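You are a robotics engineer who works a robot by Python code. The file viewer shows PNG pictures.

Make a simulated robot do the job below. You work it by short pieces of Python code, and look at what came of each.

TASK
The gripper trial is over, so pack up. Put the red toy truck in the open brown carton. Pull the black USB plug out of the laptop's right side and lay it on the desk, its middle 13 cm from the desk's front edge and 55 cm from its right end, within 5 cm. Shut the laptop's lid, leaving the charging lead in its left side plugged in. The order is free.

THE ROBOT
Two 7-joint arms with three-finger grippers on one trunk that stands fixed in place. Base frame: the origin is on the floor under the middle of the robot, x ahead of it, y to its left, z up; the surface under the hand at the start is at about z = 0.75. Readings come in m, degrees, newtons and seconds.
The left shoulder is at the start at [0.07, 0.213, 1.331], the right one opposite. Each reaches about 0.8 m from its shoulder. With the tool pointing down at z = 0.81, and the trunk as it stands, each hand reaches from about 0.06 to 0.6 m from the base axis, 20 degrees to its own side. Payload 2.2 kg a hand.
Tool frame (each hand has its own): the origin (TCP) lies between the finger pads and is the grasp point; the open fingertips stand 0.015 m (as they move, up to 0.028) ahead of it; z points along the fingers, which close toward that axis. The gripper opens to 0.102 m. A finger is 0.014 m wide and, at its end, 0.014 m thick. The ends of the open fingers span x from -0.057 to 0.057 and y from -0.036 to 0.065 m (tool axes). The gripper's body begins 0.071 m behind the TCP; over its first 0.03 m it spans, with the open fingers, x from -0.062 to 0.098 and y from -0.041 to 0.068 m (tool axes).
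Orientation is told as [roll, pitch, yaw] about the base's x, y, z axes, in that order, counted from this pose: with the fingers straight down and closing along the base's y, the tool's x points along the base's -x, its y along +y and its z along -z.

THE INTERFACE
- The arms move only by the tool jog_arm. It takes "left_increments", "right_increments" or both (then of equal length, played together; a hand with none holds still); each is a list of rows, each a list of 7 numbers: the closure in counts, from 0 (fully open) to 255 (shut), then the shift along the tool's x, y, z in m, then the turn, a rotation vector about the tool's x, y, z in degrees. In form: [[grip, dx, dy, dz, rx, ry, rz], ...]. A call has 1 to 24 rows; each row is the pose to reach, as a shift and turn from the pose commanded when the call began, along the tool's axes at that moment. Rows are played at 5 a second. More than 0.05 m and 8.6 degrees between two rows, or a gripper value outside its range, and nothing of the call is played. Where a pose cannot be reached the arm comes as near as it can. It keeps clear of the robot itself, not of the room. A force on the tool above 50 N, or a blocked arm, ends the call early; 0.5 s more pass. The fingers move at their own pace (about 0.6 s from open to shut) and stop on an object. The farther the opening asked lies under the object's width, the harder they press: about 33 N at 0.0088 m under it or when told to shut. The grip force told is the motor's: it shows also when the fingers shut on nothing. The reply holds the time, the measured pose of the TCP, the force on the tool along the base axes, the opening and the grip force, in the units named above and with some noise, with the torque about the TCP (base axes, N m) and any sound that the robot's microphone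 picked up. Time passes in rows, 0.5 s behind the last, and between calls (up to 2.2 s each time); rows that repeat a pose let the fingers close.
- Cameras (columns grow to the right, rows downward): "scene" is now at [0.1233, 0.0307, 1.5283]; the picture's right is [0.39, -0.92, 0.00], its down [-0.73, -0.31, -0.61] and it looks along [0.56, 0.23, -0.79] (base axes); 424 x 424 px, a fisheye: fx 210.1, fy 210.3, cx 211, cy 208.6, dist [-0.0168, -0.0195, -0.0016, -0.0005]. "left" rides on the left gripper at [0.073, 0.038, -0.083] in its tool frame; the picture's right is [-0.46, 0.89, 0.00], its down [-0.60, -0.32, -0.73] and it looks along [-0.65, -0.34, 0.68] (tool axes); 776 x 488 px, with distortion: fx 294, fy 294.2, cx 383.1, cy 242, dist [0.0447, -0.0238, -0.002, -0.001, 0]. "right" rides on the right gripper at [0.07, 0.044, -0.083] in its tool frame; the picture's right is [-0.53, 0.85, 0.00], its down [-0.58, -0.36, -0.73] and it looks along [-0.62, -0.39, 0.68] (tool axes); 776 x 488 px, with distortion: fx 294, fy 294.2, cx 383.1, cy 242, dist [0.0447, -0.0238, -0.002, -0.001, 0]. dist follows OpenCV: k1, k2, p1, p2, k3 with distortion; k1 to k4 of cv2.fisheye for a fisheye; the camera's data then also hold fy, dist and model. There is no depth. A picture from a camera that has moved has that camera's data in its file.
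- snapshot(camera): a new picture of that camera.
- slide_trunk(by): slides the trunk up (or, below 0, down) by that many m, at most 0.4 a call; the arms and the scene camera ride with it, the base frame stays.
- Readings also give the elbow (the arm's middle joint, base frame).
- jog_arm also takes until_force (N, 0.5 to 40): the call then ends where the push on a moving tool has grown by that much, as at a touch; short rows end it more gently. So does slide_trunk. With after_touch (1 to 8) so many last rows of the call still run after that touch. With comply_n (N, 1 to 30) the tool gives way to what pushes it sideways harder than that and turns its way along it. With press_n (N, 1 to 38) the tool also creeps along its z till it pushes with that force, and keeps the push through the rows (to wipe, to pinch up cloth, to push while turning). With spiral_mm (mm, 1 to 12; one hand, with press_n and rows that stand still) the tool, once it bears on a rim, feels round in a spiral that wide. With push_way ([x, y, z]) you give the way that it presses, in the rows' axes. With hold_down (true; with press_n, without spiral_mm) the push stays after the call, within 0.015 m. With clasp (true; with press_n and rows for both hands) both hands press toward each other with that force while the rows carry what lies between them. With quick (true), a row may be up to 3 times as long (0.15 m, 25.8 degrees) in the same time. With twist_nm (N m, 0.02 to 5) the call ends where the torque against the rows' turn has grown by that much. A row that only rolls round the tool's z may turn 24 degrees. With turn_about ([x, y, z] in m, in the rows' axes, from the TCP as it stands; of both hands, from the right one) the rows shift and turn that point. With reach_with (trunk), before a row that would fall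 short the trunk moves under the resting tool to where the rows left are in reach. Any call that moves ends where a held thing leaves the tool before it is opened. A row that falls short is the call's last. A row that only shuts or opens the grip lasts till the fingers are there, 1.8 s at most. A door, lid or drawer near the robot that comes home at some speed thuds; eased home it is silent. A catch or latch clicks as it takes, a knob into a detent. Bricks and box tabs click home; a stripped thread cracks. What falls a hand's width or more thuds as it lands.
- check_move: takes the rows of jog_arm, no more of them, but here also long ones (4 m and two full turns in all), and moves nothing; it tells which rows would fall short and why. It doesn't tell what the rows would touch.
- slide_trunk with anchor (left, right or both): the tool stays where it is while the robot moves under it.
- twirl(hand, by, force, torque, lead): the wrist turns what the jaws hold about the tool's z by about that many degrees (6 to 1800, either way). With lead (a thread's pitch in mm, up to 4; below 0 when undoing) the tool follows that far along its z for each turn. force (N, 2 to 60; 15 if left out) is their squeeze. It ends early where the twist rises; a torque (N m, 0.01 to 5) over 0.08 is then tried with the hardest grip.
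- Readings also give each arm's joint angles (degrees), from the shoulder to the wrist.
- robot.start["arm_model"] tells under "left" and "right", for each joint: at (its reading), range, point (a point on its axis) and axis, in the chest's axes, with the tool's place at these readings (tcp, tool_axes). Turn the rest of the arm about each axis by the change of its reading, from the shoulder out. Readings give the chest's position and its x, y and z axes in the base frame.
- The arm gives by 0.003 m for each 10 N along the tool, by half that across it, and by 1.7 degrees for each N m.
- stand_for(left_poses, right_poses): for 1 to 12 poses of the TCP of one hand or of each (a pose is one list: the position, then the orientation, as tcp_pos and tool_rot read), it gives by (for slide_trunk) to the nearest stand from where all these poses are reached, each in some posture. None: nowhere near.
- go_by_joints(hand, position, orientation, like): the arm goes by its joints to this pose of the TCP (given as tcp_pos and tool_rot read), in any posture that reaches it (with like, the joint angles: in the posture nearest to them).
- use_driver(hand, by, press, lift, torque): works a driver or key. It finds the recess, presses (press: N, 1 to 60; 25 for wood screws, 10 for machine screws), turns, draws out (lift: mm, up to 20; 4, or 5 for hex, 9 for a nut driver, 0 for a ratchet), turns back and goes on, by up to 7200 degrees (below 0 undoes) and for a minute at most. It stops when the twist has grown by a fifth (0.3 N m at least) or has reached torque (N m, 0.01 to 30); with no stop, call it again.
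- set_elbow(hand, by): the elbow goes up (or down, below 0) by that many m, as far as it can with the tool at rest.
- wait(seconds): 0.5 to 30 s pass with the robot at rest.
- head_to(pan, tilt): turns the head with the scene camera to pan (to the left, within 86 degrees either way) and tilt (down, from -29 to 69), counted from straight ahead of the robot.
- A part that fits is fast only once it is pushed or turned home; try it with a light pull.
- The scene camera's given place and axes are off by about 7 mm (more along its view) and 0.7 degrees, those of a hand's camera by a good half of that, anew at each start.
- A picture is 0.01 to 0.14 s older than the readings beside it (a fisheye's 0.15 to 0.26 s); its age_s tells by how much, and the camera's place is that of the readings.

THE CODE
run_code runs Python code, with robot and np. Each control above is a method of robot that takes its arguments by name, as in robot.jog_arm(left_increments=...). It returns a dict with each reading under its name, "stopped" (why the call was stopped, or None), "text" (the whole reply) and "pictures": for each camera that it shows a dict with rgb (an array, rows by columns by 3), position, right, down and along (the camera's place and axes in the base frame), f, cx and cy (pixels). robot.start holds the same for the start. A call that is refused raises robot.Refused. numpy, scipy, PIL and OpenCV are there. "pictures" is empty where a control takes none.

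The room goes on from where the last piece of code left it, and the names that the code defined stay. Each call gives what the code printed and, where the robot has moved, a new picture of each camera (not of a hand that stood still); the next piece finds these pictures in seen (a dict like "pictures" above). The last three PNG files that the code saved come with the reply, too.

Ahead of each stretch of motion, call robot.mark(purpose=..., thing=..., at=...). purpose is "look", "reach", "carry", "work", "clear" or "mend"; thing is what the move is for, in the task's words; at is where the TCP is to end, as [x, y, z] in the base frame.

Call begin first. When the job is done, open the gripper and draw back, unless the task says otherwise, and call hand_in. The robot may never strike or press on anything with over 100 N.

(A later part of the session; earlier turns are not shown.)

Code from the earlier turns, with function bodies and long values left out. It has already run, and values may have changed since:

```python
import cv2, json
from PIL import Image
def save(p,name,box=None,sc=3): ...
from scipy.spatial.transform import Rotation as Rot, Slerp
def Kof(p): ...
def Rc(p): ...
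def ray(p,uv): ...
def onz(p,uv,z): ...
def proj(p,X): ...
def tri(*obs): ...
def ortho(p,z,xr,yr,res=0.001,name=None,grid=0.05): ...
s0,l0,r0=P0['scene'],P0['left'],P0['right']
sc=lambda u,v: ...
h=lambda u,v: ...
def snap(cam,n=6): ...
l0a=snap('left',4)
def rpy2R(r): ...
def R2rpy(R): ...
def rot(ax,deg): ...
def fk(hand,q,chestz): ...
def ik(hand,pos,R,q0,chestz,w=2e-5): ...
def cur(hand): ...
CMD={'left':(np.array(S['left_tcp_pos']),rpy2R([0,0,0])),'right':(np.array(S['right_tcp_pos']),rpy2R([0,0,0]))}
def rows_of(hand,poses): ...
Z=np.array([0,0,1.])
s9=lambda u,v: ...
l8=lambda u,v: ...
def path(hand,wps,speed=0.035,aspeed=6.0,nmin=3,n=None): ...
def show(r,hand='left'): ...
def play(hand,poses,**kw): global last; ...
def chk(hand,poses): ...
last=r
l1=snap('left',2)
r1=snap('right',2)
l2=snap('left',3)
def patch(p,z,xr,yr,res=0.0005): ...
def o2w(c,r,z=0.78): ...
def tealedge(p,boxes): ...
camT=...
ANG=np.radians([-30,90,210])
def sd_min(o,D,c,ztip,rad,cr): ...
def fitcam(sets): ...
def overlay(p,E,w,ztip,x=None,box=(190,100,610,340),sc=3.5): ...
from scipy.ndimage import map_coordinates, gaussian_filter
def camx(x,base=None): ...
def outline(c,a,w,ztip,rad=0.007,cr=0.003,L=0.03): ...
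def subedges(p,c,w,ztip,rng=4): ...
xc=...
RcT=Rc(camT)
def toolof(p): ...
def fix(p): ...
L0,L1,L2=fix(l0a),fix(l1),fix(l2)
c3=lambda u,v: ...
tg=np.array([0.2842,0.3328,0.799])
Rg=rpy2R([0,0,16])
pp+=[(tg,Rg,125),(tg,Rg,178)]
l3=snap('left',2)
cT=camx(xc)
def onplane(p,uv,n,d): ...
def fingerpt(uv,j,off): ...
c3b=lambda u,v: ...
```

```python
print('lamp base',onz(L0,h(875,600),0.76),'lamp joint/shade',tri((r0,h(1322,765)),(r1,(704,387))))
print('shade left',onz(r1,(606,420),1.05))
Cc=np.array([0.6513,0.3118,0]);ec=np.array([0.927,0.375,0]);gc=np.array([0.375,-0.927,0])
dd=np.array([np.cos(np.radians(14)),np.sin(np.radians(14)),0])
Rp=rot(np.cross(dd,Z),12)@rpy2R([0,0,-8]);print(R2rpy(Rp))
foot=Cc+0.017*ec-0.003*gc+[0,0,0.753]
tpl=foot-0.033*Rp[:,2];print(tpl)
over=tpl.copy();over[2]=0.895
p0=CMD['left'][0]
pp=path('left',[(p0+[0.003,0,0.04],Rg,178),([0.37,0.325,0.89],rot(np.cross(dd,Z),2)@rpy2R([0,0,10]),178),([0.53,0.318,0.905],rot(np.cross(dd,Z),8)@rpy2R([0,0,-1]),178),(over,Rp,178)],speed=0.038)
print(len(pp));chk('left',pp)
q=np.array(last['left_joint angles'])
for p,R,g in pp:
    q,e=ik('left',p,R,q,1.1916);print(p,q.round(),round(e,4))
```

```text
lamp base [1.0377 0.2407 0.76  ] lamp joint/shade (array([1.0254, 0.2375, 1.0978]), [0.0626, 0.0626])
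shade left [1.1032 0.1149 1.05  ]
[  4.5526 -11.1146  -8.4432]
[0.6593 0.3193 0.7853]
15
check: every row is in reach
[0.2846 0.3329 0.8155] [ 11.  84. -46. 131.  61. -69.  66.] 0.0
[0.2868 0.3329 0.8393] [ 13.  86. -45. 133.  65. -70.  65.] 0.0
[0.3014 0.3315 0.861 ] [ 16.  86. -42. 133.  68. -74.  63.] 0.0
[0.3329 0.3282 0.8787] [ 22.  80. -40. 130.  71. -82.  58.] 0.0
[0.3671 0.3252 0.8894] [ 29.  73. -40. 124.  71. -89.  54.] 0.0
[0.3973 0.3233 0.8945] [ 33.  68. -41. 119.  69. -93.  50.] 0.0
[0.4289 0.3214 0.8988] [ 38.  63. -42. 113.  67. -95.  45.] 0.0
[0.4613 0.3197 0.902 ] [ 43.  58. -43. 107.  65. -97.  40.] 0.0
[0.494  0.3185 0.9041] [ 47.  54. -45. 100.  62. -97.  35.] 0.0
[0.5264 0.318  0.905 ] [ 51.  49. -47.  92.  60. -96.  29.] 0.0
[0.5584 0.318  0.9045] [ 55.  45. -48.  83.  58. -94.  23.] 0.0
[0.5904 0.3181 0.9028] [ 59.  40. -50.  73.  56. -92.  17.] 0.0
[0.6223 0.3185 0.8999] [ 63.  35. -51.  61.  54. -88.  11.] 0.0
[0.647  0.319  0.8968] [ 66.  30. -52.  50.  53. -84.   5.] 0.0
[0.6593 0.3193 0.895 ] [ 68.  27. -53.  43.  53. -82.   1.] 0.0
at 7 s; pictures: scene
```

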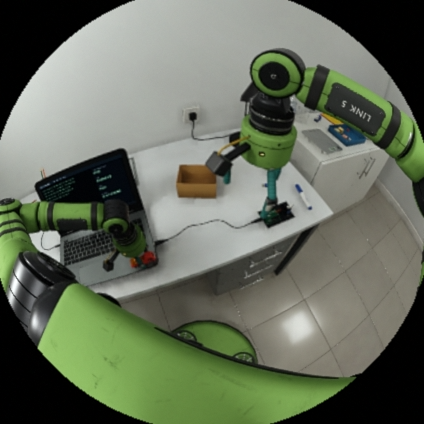

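```python
robot.mark(purpose='carry',thing='red toy truck',at=tpl.tolist())
play('left',pp)
l4=snap('left',2);L4=fix(l4);s4=snap('scene',3)
save(l4,'l.png',(130,0,660,400),2.5)
ortho(L4,0.829,(0.52,0.78),(0.18,0.44),0.0003,'o.png',0.02)
save(s4,'s.png',(0,100,300,310),4.5)
```

```text
t 10.4 stopped None
{'tcp_pos': [0.6581, 0.3194, 0.896], 'tool_rot': [4.7, -11.5, -8.6], 'force': [-0.2, 0.8, 0.8], 'ft_torque': [-0.01, -0.03, -0.04], 'width': 0.0361, 'gripper_force': 24.9, 'joint angles': [67.2, 26.5, -49.5, 44.0, 49.9, -82.8, 0.8], 'elbow': [0.3371, 0.3272, 1.1003]} chest [-0.0002, 0.0003, 1.1915]
left joints allow a turn about the tool's z of [170.0, -180.0]
at 11 s; pictures: scene, left, l.png, o.png, s.png
```

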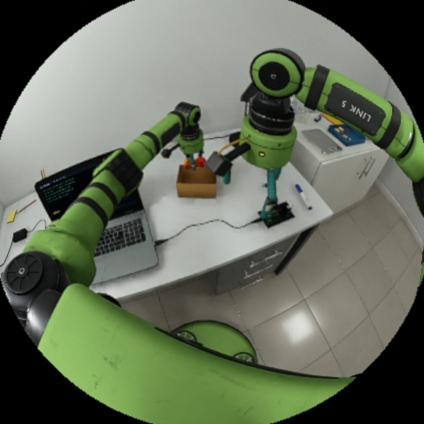

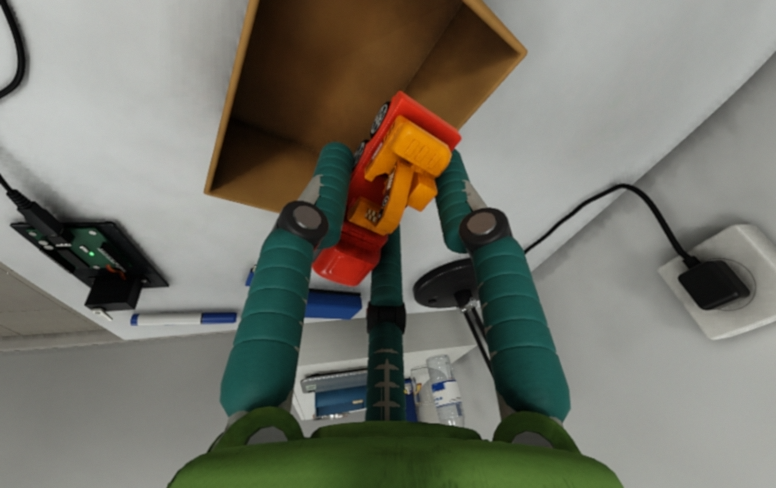

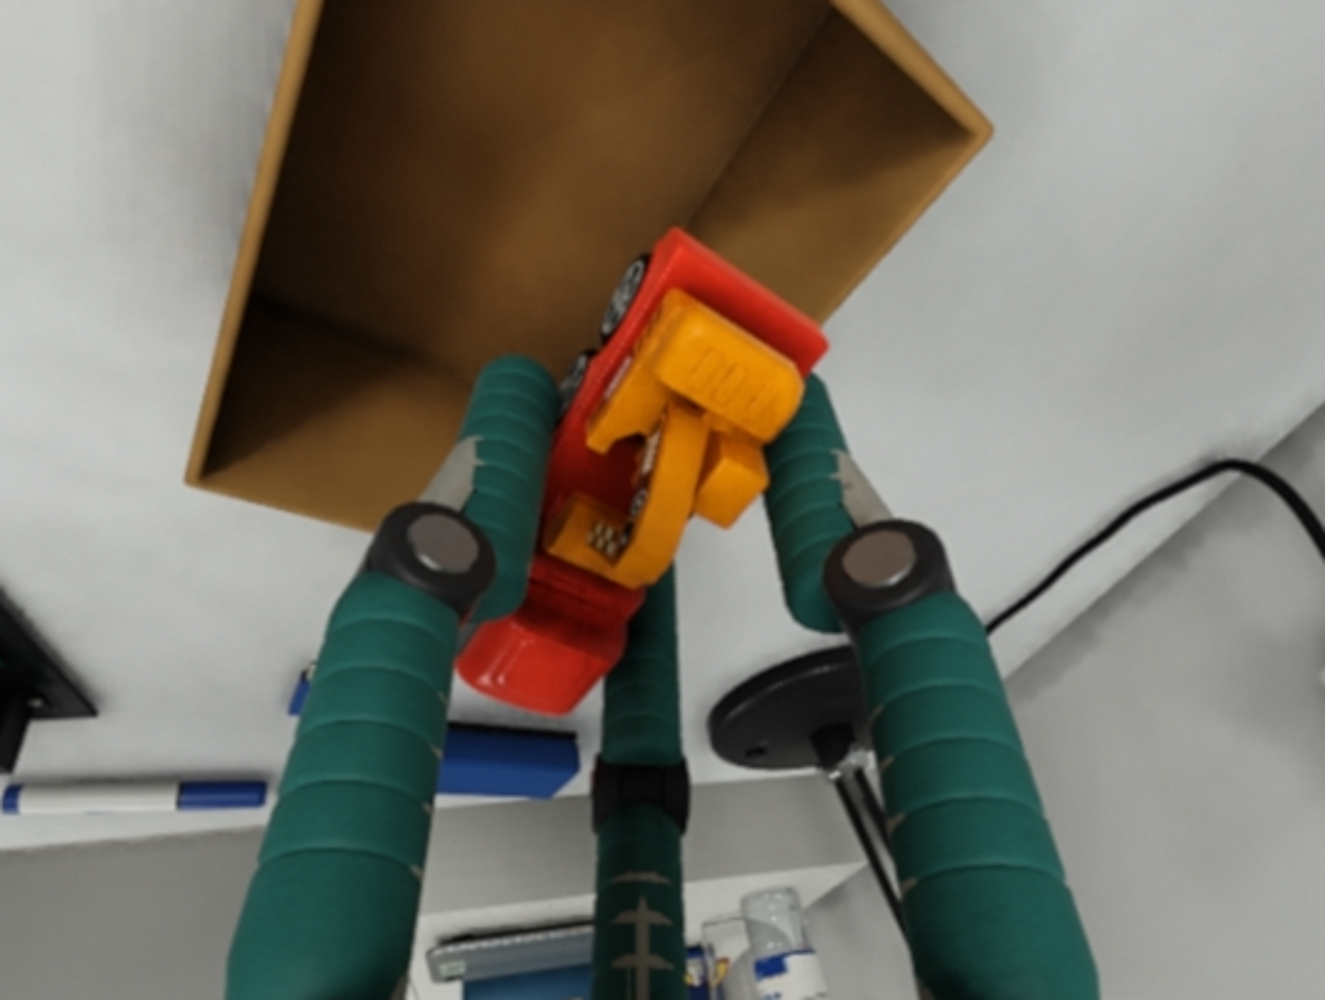

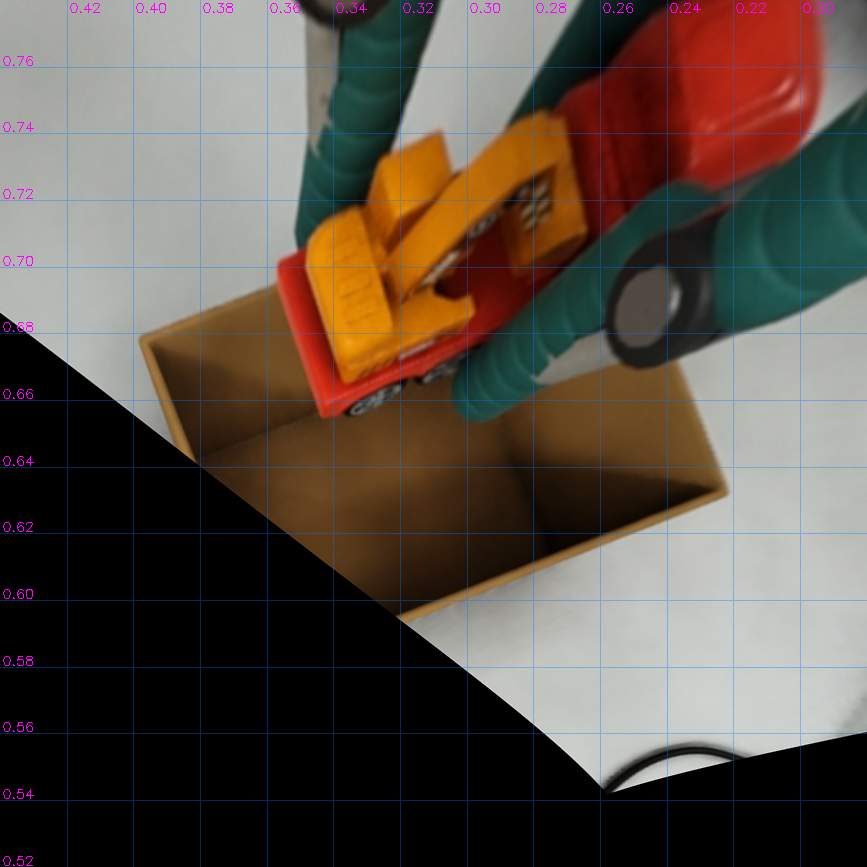

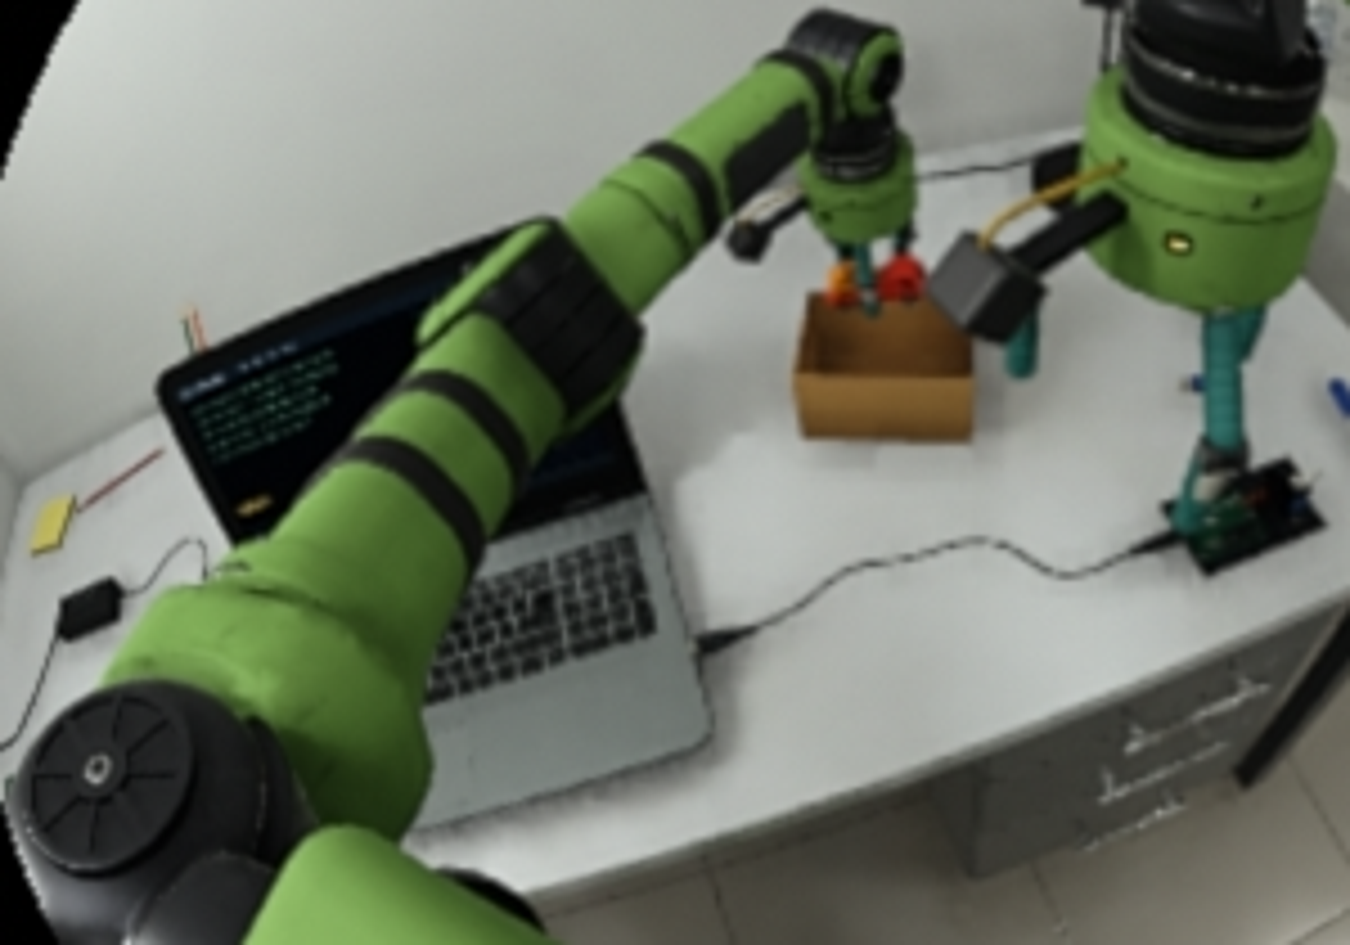

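```python
c25=lambda u,v:((u+.5)/2.5-.5+130,(v+.5)/2.5-.5)
NR=tri((L0,h(736,474)),(L1,c3(611,609)),(r1,(588,131)),(L4,c25(186,485)),(L4,c25(186,485)));FL=tri((L0,h(909,447)),(L1,c3(921,573)),(r1,(761,85)),(L4,c25(995,131)),(L4,c25(995,131)))
print(NR,FL)
t4,R4=toolof(l4);print(t4)
near=onz(L4,c25(186,485),0.83)@ec+0.003;far=onz(L4,c25(995,131),0.83)@ec-0.003
def fpts(w):
    out=[]
    for a in ANG:
        er=np.array([np.cos(a),np.sin(a),0]);kz=-0.075+np.sqrt(0.0528**2-(w/2+0.015-0.030)**2)
        for t in np.linspace(0,1,8):
            out.append((er*(w/2+0.0075)+Z*(kz+0.0508-0.004-0.047*t),0.007))
            out.append((er*((w/2+0.015)*(1-t)+0.03*t)+Z*(kz*(1-t)-0.075*t),0.008))
    return out
for w in (0.036,0.05):
    W=[(t4-[0,0,0.111]+R4@p,r_) for p,r_ in fpts(w)]
    W=[(p,r_) for p,r_ in W if p[2]<0.835]
    print(w,'near',min(p@ec-r_ for p,r_ in W)-near,'far',far-max(p@ec+r_ for p,r_ in W),'low',min(p[2] for p,_ in W)-0.004)
```

```text
(array([0.6309, 0.2231, 0.8278]), [0.0028, 0.0016, 0.0008, 0.0025, 0.0025]) (array([0.6756, 0.3993, 0.8293]), [0.0024, 0.0008, 0.0027, 0.0026, 0.0026])
[0.6588 0.3215 0.8953]
0.036 near 0.009440973214730697 far 0.018993235779556916 low 0.7509986734946136
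0.05 near 0.0064299895218252745 far 0.015734858618335013 low 0.7503697496693108
at 11 s; pictures: none, as the robot has not moved
```

```python
def trunk(by,**kw):
    global last
    z0=last['chest position'][2]
    r=robot.slide_trunk(by=by,**kw); last=r; show(r)
    for hd in CMD:
        if kw.get('anchor') in (hd,'both'): continue
        CMD[hd]=(CMD[hd][0]+np.array([0,0,by if not r['stopped'] else r['chest position'][2]-z0]),CMD[hd][1])
    return r
r=trunk(-0.09)
if not r['stopped']:
    p0=CMD['left'][0]
    pp=[(p0+0.003*ec*min(1,k/2)-Z*0.0055*k,Rp,178) for k in range(1,6)]
    play('left',pp,until_force=2.5)
save(snap('left',1),'l.png',None,1.6)
```

```text
t 12.3 stopped None
{'tcp_pos': [0.659, 0.3212, 0.8066], 'tool_rot': [4.6, -11.6, -8.6], 'force': [0.4, 0.2, 0.2], 'ft_torque': [0.04, 0.02, -0.03], 'width': 0.0361, 'gripper_force': 25.5, 'joint angles': [67.7, 26.8, -50.9, 44.0, 51.1, -82.5, 1.1], 'elbow': [0.3374, 0.3277, 1.0145]} chest [0.0004, -0.0004, 1.101]
t 14.0 stopped stopped in row 5 (left hand): the force on the tool changed by as much as was asked; the commanded pose now lies on the row's line, as far along as the tool got
{'tcp_pos': [0.6614, 0.3224, 0.791], 'tool_rot': [4.6, -11.5, -8.6], 'force': [0.7, 0.4, 0.0], 'ft_torque': [0.05, -0.02, -0.04], 'width': 0.0361, 'gripper_force': 25.6, 'joint angles': [67.4, 25.2, -50.8, 39.7, 50.6, -79.8, -0.7], 'elbow': [0.3367, 0.3195, 1.0115]} chest [0.0006, -0.0003, 1.1009]
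left joints allow a turn about the tool's z of [170.0, -180.0]
stopped in row 5 (left hand) the force on the tool changed by as much as was asked; the commanded pose now lies on the row's line, as far along as the tool got
at 14 s; pictures: scene, right, left, l.png
```

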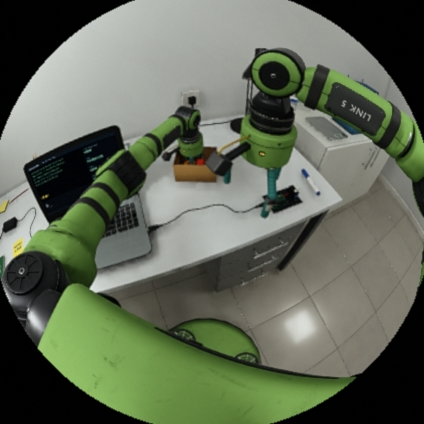

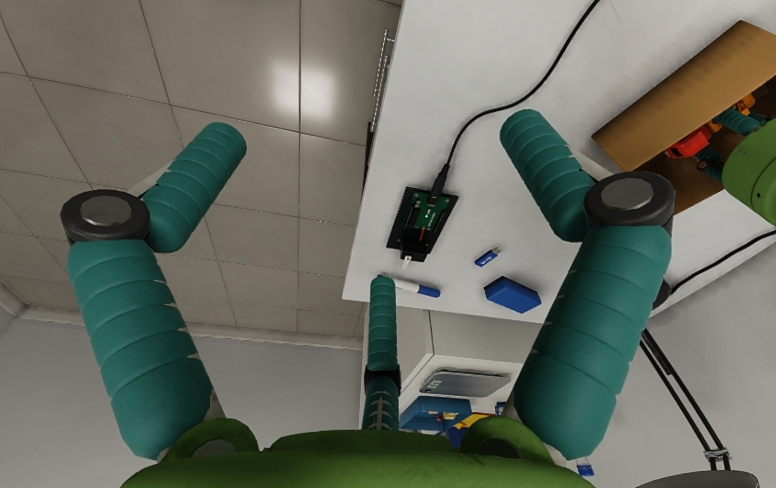

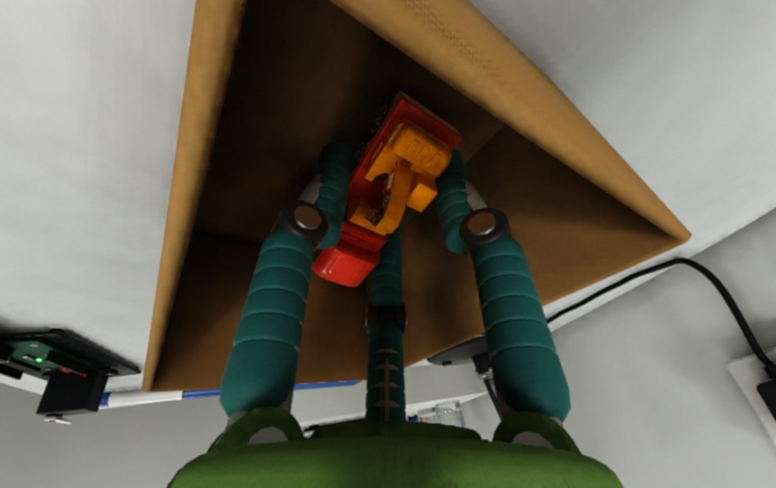

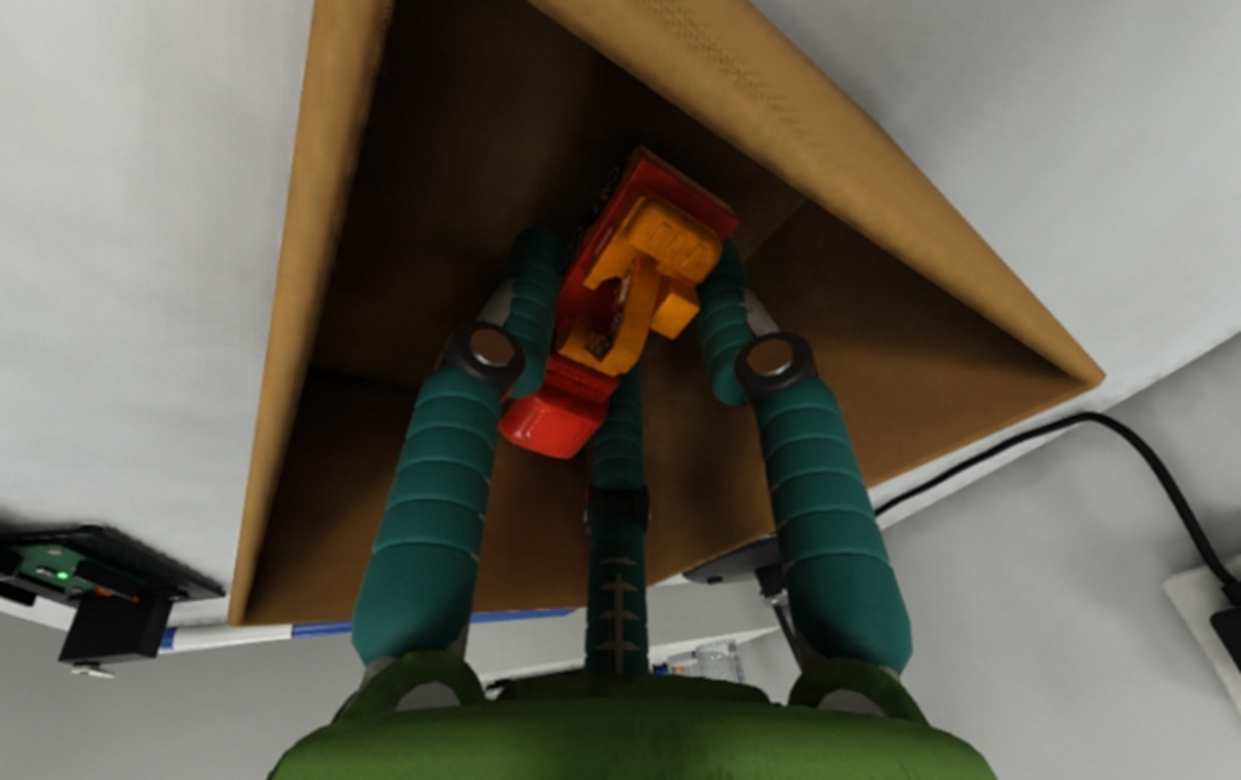

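```python
s5=snap('scene',3);r5=snap('right',2)
p0,Ra=CMD['left']
robot.mark(purpose='clear',thing='red toy truck',at=(p0+[0,0,0.095]).tolist())
play('left',[(p0,Ra,118)])
trunk(0.095)
l6=snap('left',2);save(l6,'l.png',(130,0,660,400),2.5)
save(s5,'s.png',(0,110,200,300),6)
```

```text
t 16.8 stopped None
{'tcp_pos': [0.6614, 0.3223, 0.791], 'tool_rot': [4.7, -11.6, -8.4], 'force': [-0.2, -1.0, -0.5], 'mean force': [-0.32, -0.16, 0.53], 'ft_torque': [0.01, 0.0, -0.02], 'width': 0.0531, 'gripper_force': 0.0, 'joint angles': [67.3, 25.2, -50.8, 39.8, 50.5, -79.8, -0.6], 'elbow': [0.3367, 0.3195, 1.0115]} chest [0.0007, -0.0003, 1.1009]
left joints allow a turn about the tool's z of [170.0, -180.0]
t 18.6 stopped None
{'tcp_pos': [0.6617, 0.3217, 0.8843], 'tool_rot': [4.6, -11.5, -8.5], 'force': [0.8, -0.9, -0.6], 'ft_torque': [-0.02, -0.03, 0.03], 'width': 0.0531, 'gripper_force': 0.1, 'joint angles': [67.3, 25.0, -50.6, 39.6, 50.4, -79.7, -0.8], 'elbow': [0.3366, 0.3201, 1.1052]} chest [0.0008, 0.0006, 1.1966]
at 19 s; pictures: scene, right, left, l.png, s.png
```

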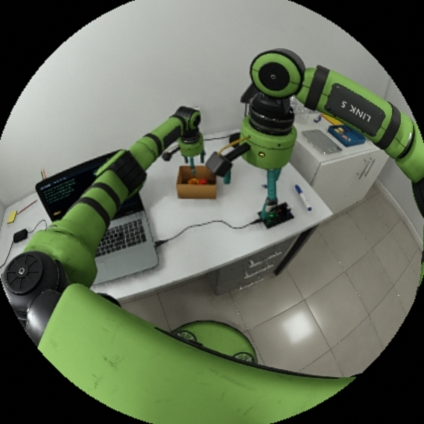

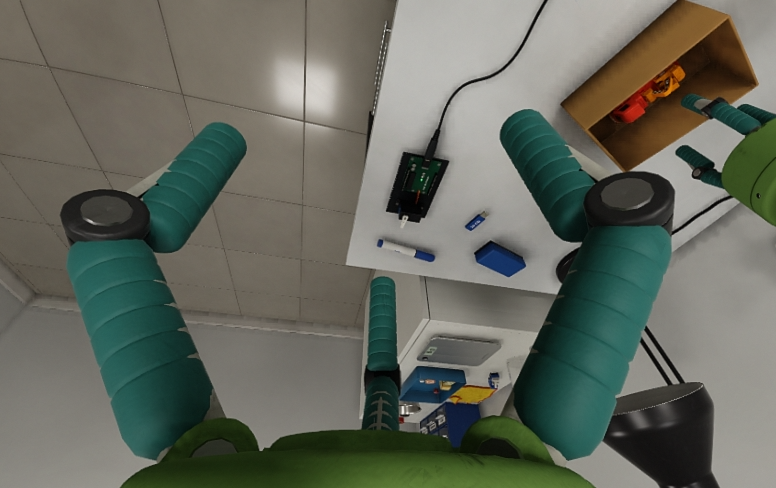

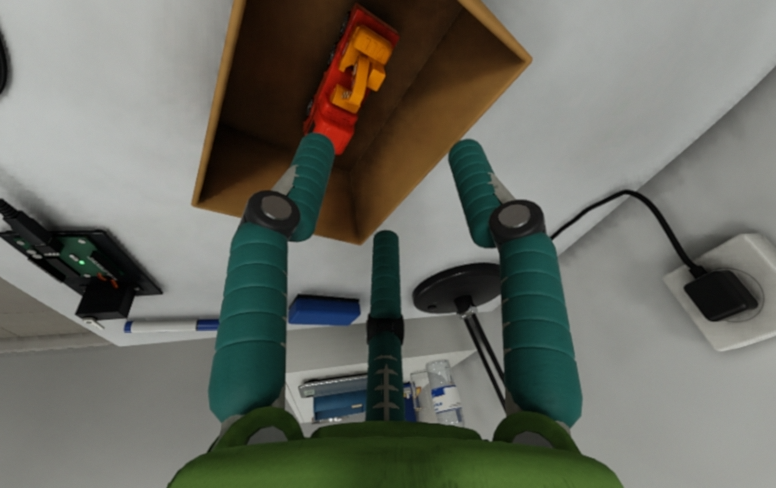

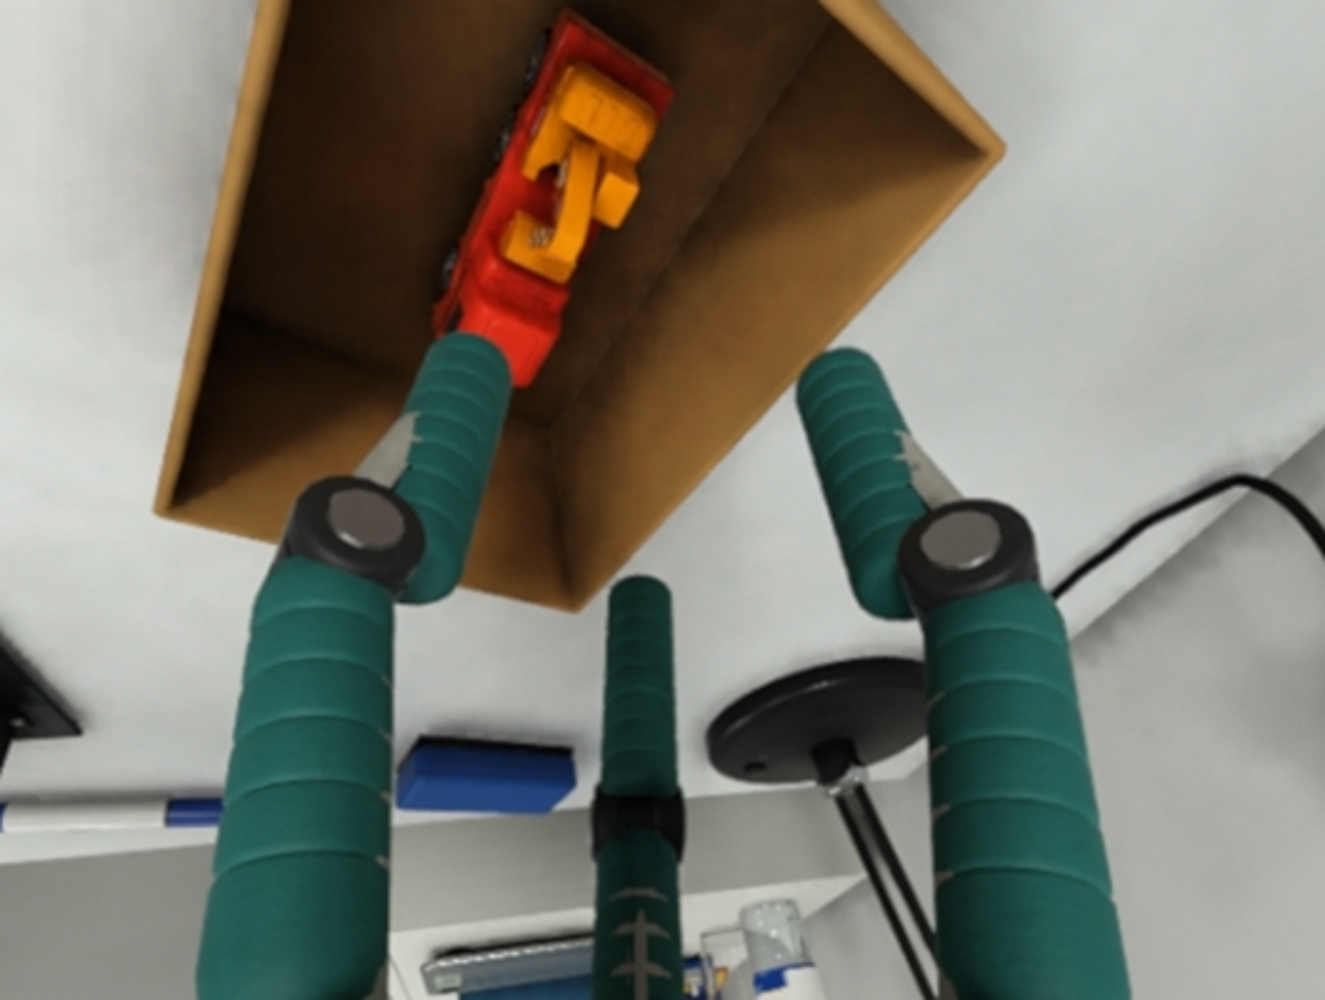

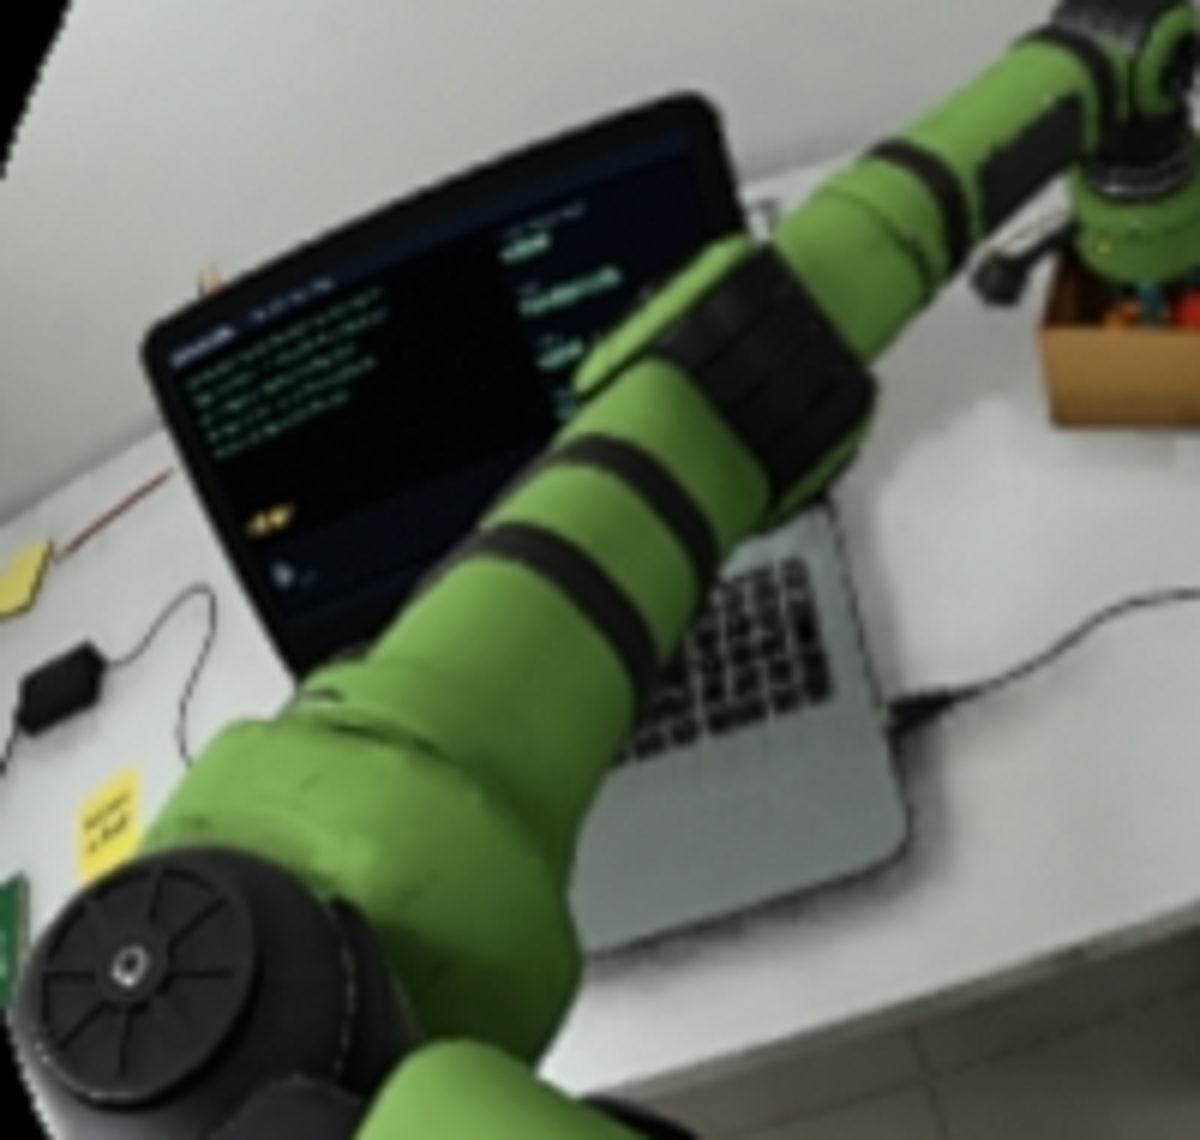

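```python
L3=fix(l3)
def edgepts(p,a,b,n=40,rng=4,sign=1):
    im=gaussian_filter(cv2.cvtColor(p['rgb'],cv2.COLOR_RGB2GRAY).astype(float),0.6)
    a=np.array(a,float);b=np.array(b,float);d=(b-a)/np.linalg.norm(b-a);nn=np.array([-d[1],d[0]]);out=[]
    for s in np.linspace(0,1,n):
        uv=a+(b-a)*s;t=np.arange(-rng,rng,0.1);v=map_coordinates(im,[uv[1]+t*nn[1],uv[0]+t*nn[0]],order=3);g=sign*np.gradient(v);out.append(uv+t[g.argmax()]*nn)
    return np.array(out)
def linefit(P):
    P=np.array(P)[:,:2];c=P.mean(0);d=np.linalg.svd(P-c)[2][0];d*=np.sign(d[0]);return c,np.degrees(np.arctan2(d[1],d[0])),np.std((P-c)@[-d[1],d[0]])
ea=edgepts(L2,c3(780,392),c3(1125,548));eb=edgepts(L1,c3(545,88),c3(865,180));ec3=edgepts(L3,c3b(775,730),c3b(945,800))
U=np.array([np.cos(np.radians(-44)),np.sin(np.radians(-44)),0]);V=np.cross(Z,U)
for z in (0.762,0.766,0.77):
    for p,e in ((L2,ea),(L1,eb),(L3,ec3)):
        c,a,sd=linefit([onz(p,uv,z) for uv in e]);print(z,c,round(a,2),round(sd,5),'u',round(c@U[:2],4))
def orthouv(p,z,ur,vr,res=0.0001,grid=0.01):
    us=np.arange(ur[0],ur[1],res);vs=np.arange(vr[1],vr[0],-res)
    Vv,Uu=np.meshgrid(vs,us,indexing='ij');P=Uu[...,None]*U+Vv[...,None]*V+z*Z
    uv=proj(p,P.reshape(-1,3)).reshape(len(vs),len(us),2).astype(np.float32)
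    im=np.ascontiguousarray(cv2.remap(((p['rgb']/255.)**0.6*255).astype(np.uint8),uv[...,0],uv[...,1],cv2.INTER_CUBIC));ov=im.copy()
    for x in np.arange(np.ceil(vr[0]/grid)*grid,vr[1],grid):
        r=int(round((vr[1]-x)/res));cv2.line(ov,(0,r),(im.shape[1],r),(0,120,255),1)
        for q in(im,ov):cv2.putText(q,'%.2f'%x,(2,r-2),0,0.45,(255,0,255),1)
    for y in np.arange(np.ceil(ur[0]/grid)*grid,ur[1],grid):
        c=int(round((y-ur[0])/res));cv2.line(ov,(c,0),(c,im.shape[0]),(0,120,255),1)
        for q in(im,ov):cv2.putText(q,'%.2f'%y,(c+2,12),0,0.45,(255,0,255),1)
    return cv2.addWeighted(im,0.65,ov,0.35,0)
print(np.array([0.37,0.32,0])@U,np.array([0.37,0.32,0])@V)
Image.fromarray(np.vstack([orthouv(p,0.759,(0,0.1),(0.465,0.51)) for p in (L2,L1)])).save('o.png')
```

```text
0.762 [0.4173 0.3895] 45.21 0.00011 u 0.0296
0.762 [0.4187 0.3913] 45.59 0.00082 u 0.0294
0.762 [0.3901 0.3566] 45.36 9e-05 u 0.0328
0.766 [0.4124 0.3887] 45.21 0.00011 u 0.0267
0.766 [0.4167 0.3921] 45.59 0.00081 u 0.0274
0.766 [0.384  0.3563] 45.36 8e-05 u 0.0287
0.77 [0.4076 0.388 ] 45.21 0.0001 u 0.0237
0.77 [0.4148 0.3929] 45.59 0.0008 u 0.0255
0.77 [0.378 0.356] 45.36 8e-05 u 0.0246
0.043865047578421794 0.48721233317819734
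at 19 s; pictures: o.png
```

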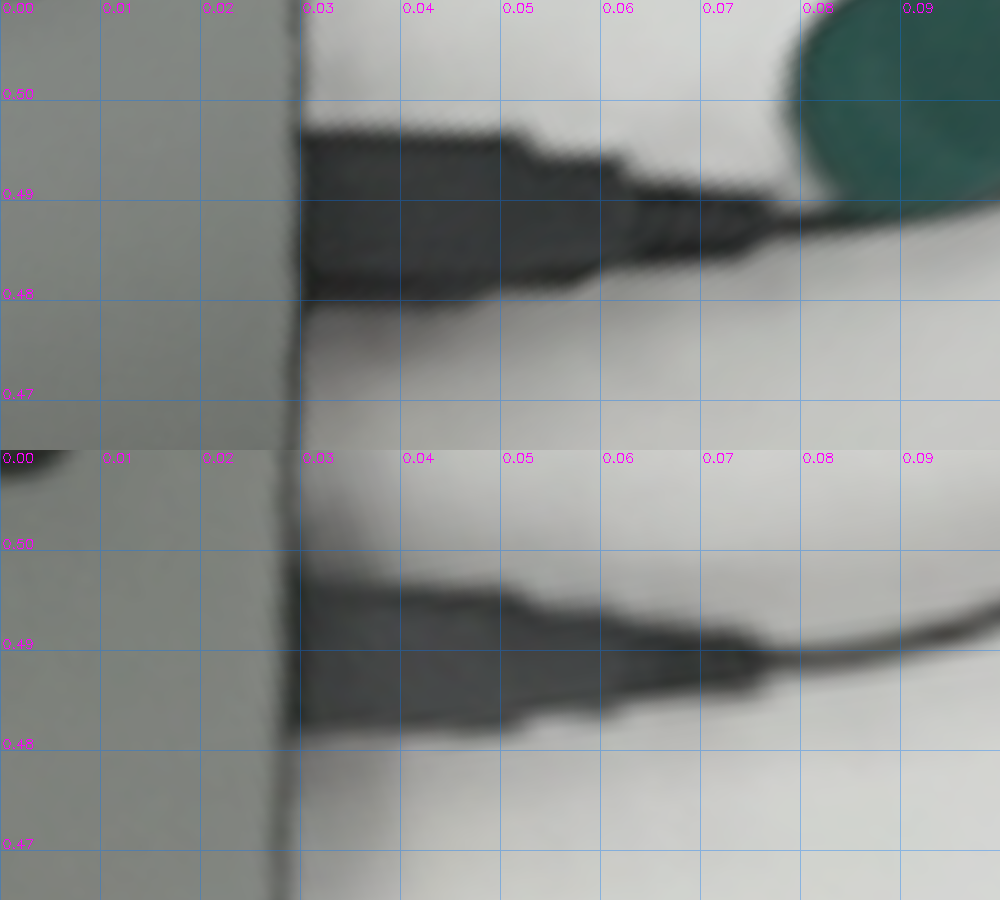

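```python
face=0.024*U+0.489*V   # socket mouth, xy
U=np.array([np.cos(np.radians(-44.7)),np.sin(np.radians(-44.7)),0]);V=np.cross(Z,U)
print('face',face,face@U,face@V)
TH=34
Rk=rot(np.cross(U,Z),TH)@rpy2R([0,0,-134.7]);print(R2rpy(Rk),Rk)
pin=np.array([0,-0.0082,0.023])
tk=face+0.020*U+0.758*Z-Rk@pin;print(tk)
pre=tk+0.032*Z+0.002*U
p0,Ra=CMD['left']
sl=Slerp([0,1],Rot.from_matrix(np.array([Ra,Rk])))
pp=path('left',[([0.56,0.318,0.905],sl(0.33).as_matrix(),140),([0.43,0.322,0.875],sl(0.72).as_matrix(),165),(pre,Rk,178)],aspeed=7.5)
print(len(pp));chk('left',pp)
q=np.array(last['left_joint angles'])
for p,R,g in pp:
    q,e=ik('left',p,R,q,1.1966);J=fk('left',q,1.1966)[2];print(p,q.round(),round(e,4),'cam',p+R@[0.09,0.047,-0.083],'el',J[3],'wr',J[5])
```

```text
face [0.357  0.3351 0.    ] 0.018024095463414904 0.489256713784007
[  34.    -0.  -134.7] [[ 0.7034  0.5893  0.3975]
 [ 0.7108 -0.5831 -0.3933]
 [-0.      0.5592 -0.829 ]]
[0.3669 0.3253 0.7817]
21
check: every row is in reach
[0.6555 0.3219 0.8883] [ 65.  28. -50.  46.  51. -81.  -1.] 0.0 cam [0.559  0.3809 0.9546] el [0.3295 0.3346 1.0977] wr [0.6084 0.3114 1.0963]
[0.6436 0.3211 0.8924] [ 62.  32. -50.  56.  52. -82.  -1.] 0.0 cam [0.5509 0.3868 0.9578] el [0.3152 0.3552 1.0892] wr [0.5914 0.3112 1.0992]
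[0.628  0.3201 0.8969] [ 59.  37. -50.  66.  53. -82.  -3.] 0.0 cam [0.5411 0.3941 0.9614] el [0.2979 0.3772 1.0828] wr [0.5693 0.3117 1.102 ]
[0.6122 0.3192 0.9003] [ 57.  42. -50.  75.  54. -82.  -6.] 0.0 cam [0.532  0.4009 0.9643] el [0.2811 0.3961 1.0795] wr [0.5472 0.3131 1.1036]
[0.5962 0.3186 0.9028] [ 54.  46. -50.  82.  55. -81.  -8.] 0.0 cam [0.5235 0.4071 0.9666] el [0.2643 0.4131 1.0786] wr [0.5253 0.3153 1.1042]
[0.58   0.3182 0.9043] [ 52.  50. -50.  89.  56. -79. -12.] 0.0 cam [0.5155 0.4127 0.9684] el [0.2475 0.4287 1.0796] wr [0.5036 0.3185 1.1037]
[0.5636 0.318  0.905 ] [ 49.  54. -50.  94.  57. -77. -16.] 0.0 cam [0.5078 0.4176 0.9695] el [0.2304 0.4431 1.0824] wr [0.4822 0.3225 1.1023]
[0.5467 0.3181 0.9045] [ 47.  58. -50. 100.  58. -73. -20.] 0.0 cam [0.5002 0.4218 0.9699] el [0.2128 0.4565 1.0871] wr [0.4608 0.3273 1.0998]
[0.5288 0.3184 0.9027] [ 44.  62. -50. 105.  59. -70. -24.] 0.0 cam [0.4919 0.4252 0.9693] el [0.1945 0.4691 1.0939] wr [0.439  0.3329 1.0959]
[0.5104 0.319  0.8997] [ 41.  67. -50. 109.  60. -65. -28.] 0.0 cam [0.4833 0.4277 0.9678] el [0.1761 0.4806 1.103 ] wr [0.4173 0.3391 1.0908]
[0.4919 0.3196 0.8956] [ 38.  71. -51. 113.  61. -60. -33.] 0.0 cam [0.4748 0.4293 0.9655] el [0.1585 0.4904 1.114 ] wr [0.3963 0.3458 1.0847]
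[0.4738 0.3203 0.8908] [ 36.  75. -52. 116.  61. -55. -38.] 0.0 cam [0.4667 0.4297 0.9627] el [0.1423 0.4984 1.1265] wr [0.3764 0.3528 1.0779]
[0.4566 0.321  0.8853] [ 33.  79. -53. 118.  62. -49. -44.] 0.0 cam [0.4593 0.4291 0.9596] el [0.1283 0.5044 1.1394] wr [0.358  0.36   1.0707]
[0.4407 0.3216 0.8795] [ 31.  83. -55. 120.  62. -44. -50.] 0.0 cam [0.4529 0.4272 0.9563] el [0.1169 0.5085 1.1515] wr [0.3418 0.3673 1.0631]
[0.4266 0.3221 0.8734] [ 29.  85. -56. 121.  63. -39. -57.] 0.0 cam [0.4479 0.4242 0.9529] el [0.1082 0.5111 1.1617] wr [0.3281 0.3744 1.0554]
[0.4135 0.3225 0.8654] [ 28.  87. -58. 122.  64. -34. -65.] 0.0 cam [0.4435 0.42   0.9478] el [0.1018 0.5126 1.1692] wr [0.3162 0.3814 1.0461]
[0.4013 0.3229 0.8552] [ 26.  89. -60. 121.  66. -29. -74.] 0.0 cam [0.4392 0.4149 0.9406] el [0.0976 0.5134 1.1736] wr [0.3059 0.3883 1.0346]
[0.3898 0.3232 0.8432] [ 24.  89. -62. 120.  69. -26. -84.] 0.0 cam [0.4351 0.4088 0.9317] el [0.0952 0.5137 1.1749] wr [0.2971 0.3948 1.0217]
[0.3793 0.3235 0.83  ] [ 23.  89. -63. 119.  73. -22. -95.] 0.0 cam [0.431  0.402  0.9215] el [0.0943 0.5136 1.1733] wr [0.2898 0.4011 1.0076]
[0.3718 0.3238 0.8192] [  22.   89.  -64.  117.   77.  -20. -105.] 0.0 cam [0.4278 0.3961 0.9131] el [0.0944 0.5134 1.1703] wr [0.2853 0.4057 0.9964]
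[0.3683 0.3239 0.8137] [  21.   88.  -65.  116.   80.  -20. -111.] 0.0 cam [0.4263 0.3931 0.9087] el [0.0946 0.5132 1.1683] wr [0.2835 0.4078 0.9907]
at 19 s; pictures: scene
```

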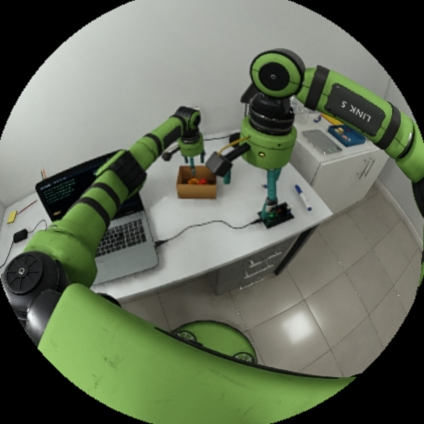

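```python
pp=path('left',[([0.56,0.292,0.905],sl(0.33).as_matrix(),140),([0.435,0.298,0.875],sl(0.72).as_matrix(),165),(pre,Rk,178)],aspeed=7.5)
r=chk('left',pp)
robot.mark(purpose='reach',thing='black USB plug',at=tk.tolist())
if 'every row' in r['text']: play('left',pp)
l7=snap('left',4);L7=fix(l7);s7=snap('scene',3);print(toolof(l7)[0])
def saveg(p,name,box,sc,g=0.65): save(((p['rgb']/255.)**g*255).astype(np.uint8),name,box,sc)
saveg(l7,'l.png',(260,60,520,290),5)
```

```text
check: every row is in reach
t 23.2 stopped None
{'tcp_pos': [0.3693, 0.3229, 0.8132], 'tool_rot': [34.0, 0.0, -134.7], 'force': [-0.6, 0.4, 0.7], 'ft_torque': [0.0, -0.06, 0.02], 'width': 0.0294, 'gripper_force': 0.1, 'joint angles': [19.9, 88.2, -63.1, 116.8, 78.9, -20.1, -109.8], 'elbow': [0.093, 0.5156, 1.1666]} chest [0.0004, 0.0005, 1.1967]
left joints allow a turn about the tool's z of [60.0, -280.0]
[0.3682 0.3228 0.814 ]
at 23 s; pictures: scene, left, l.png
```

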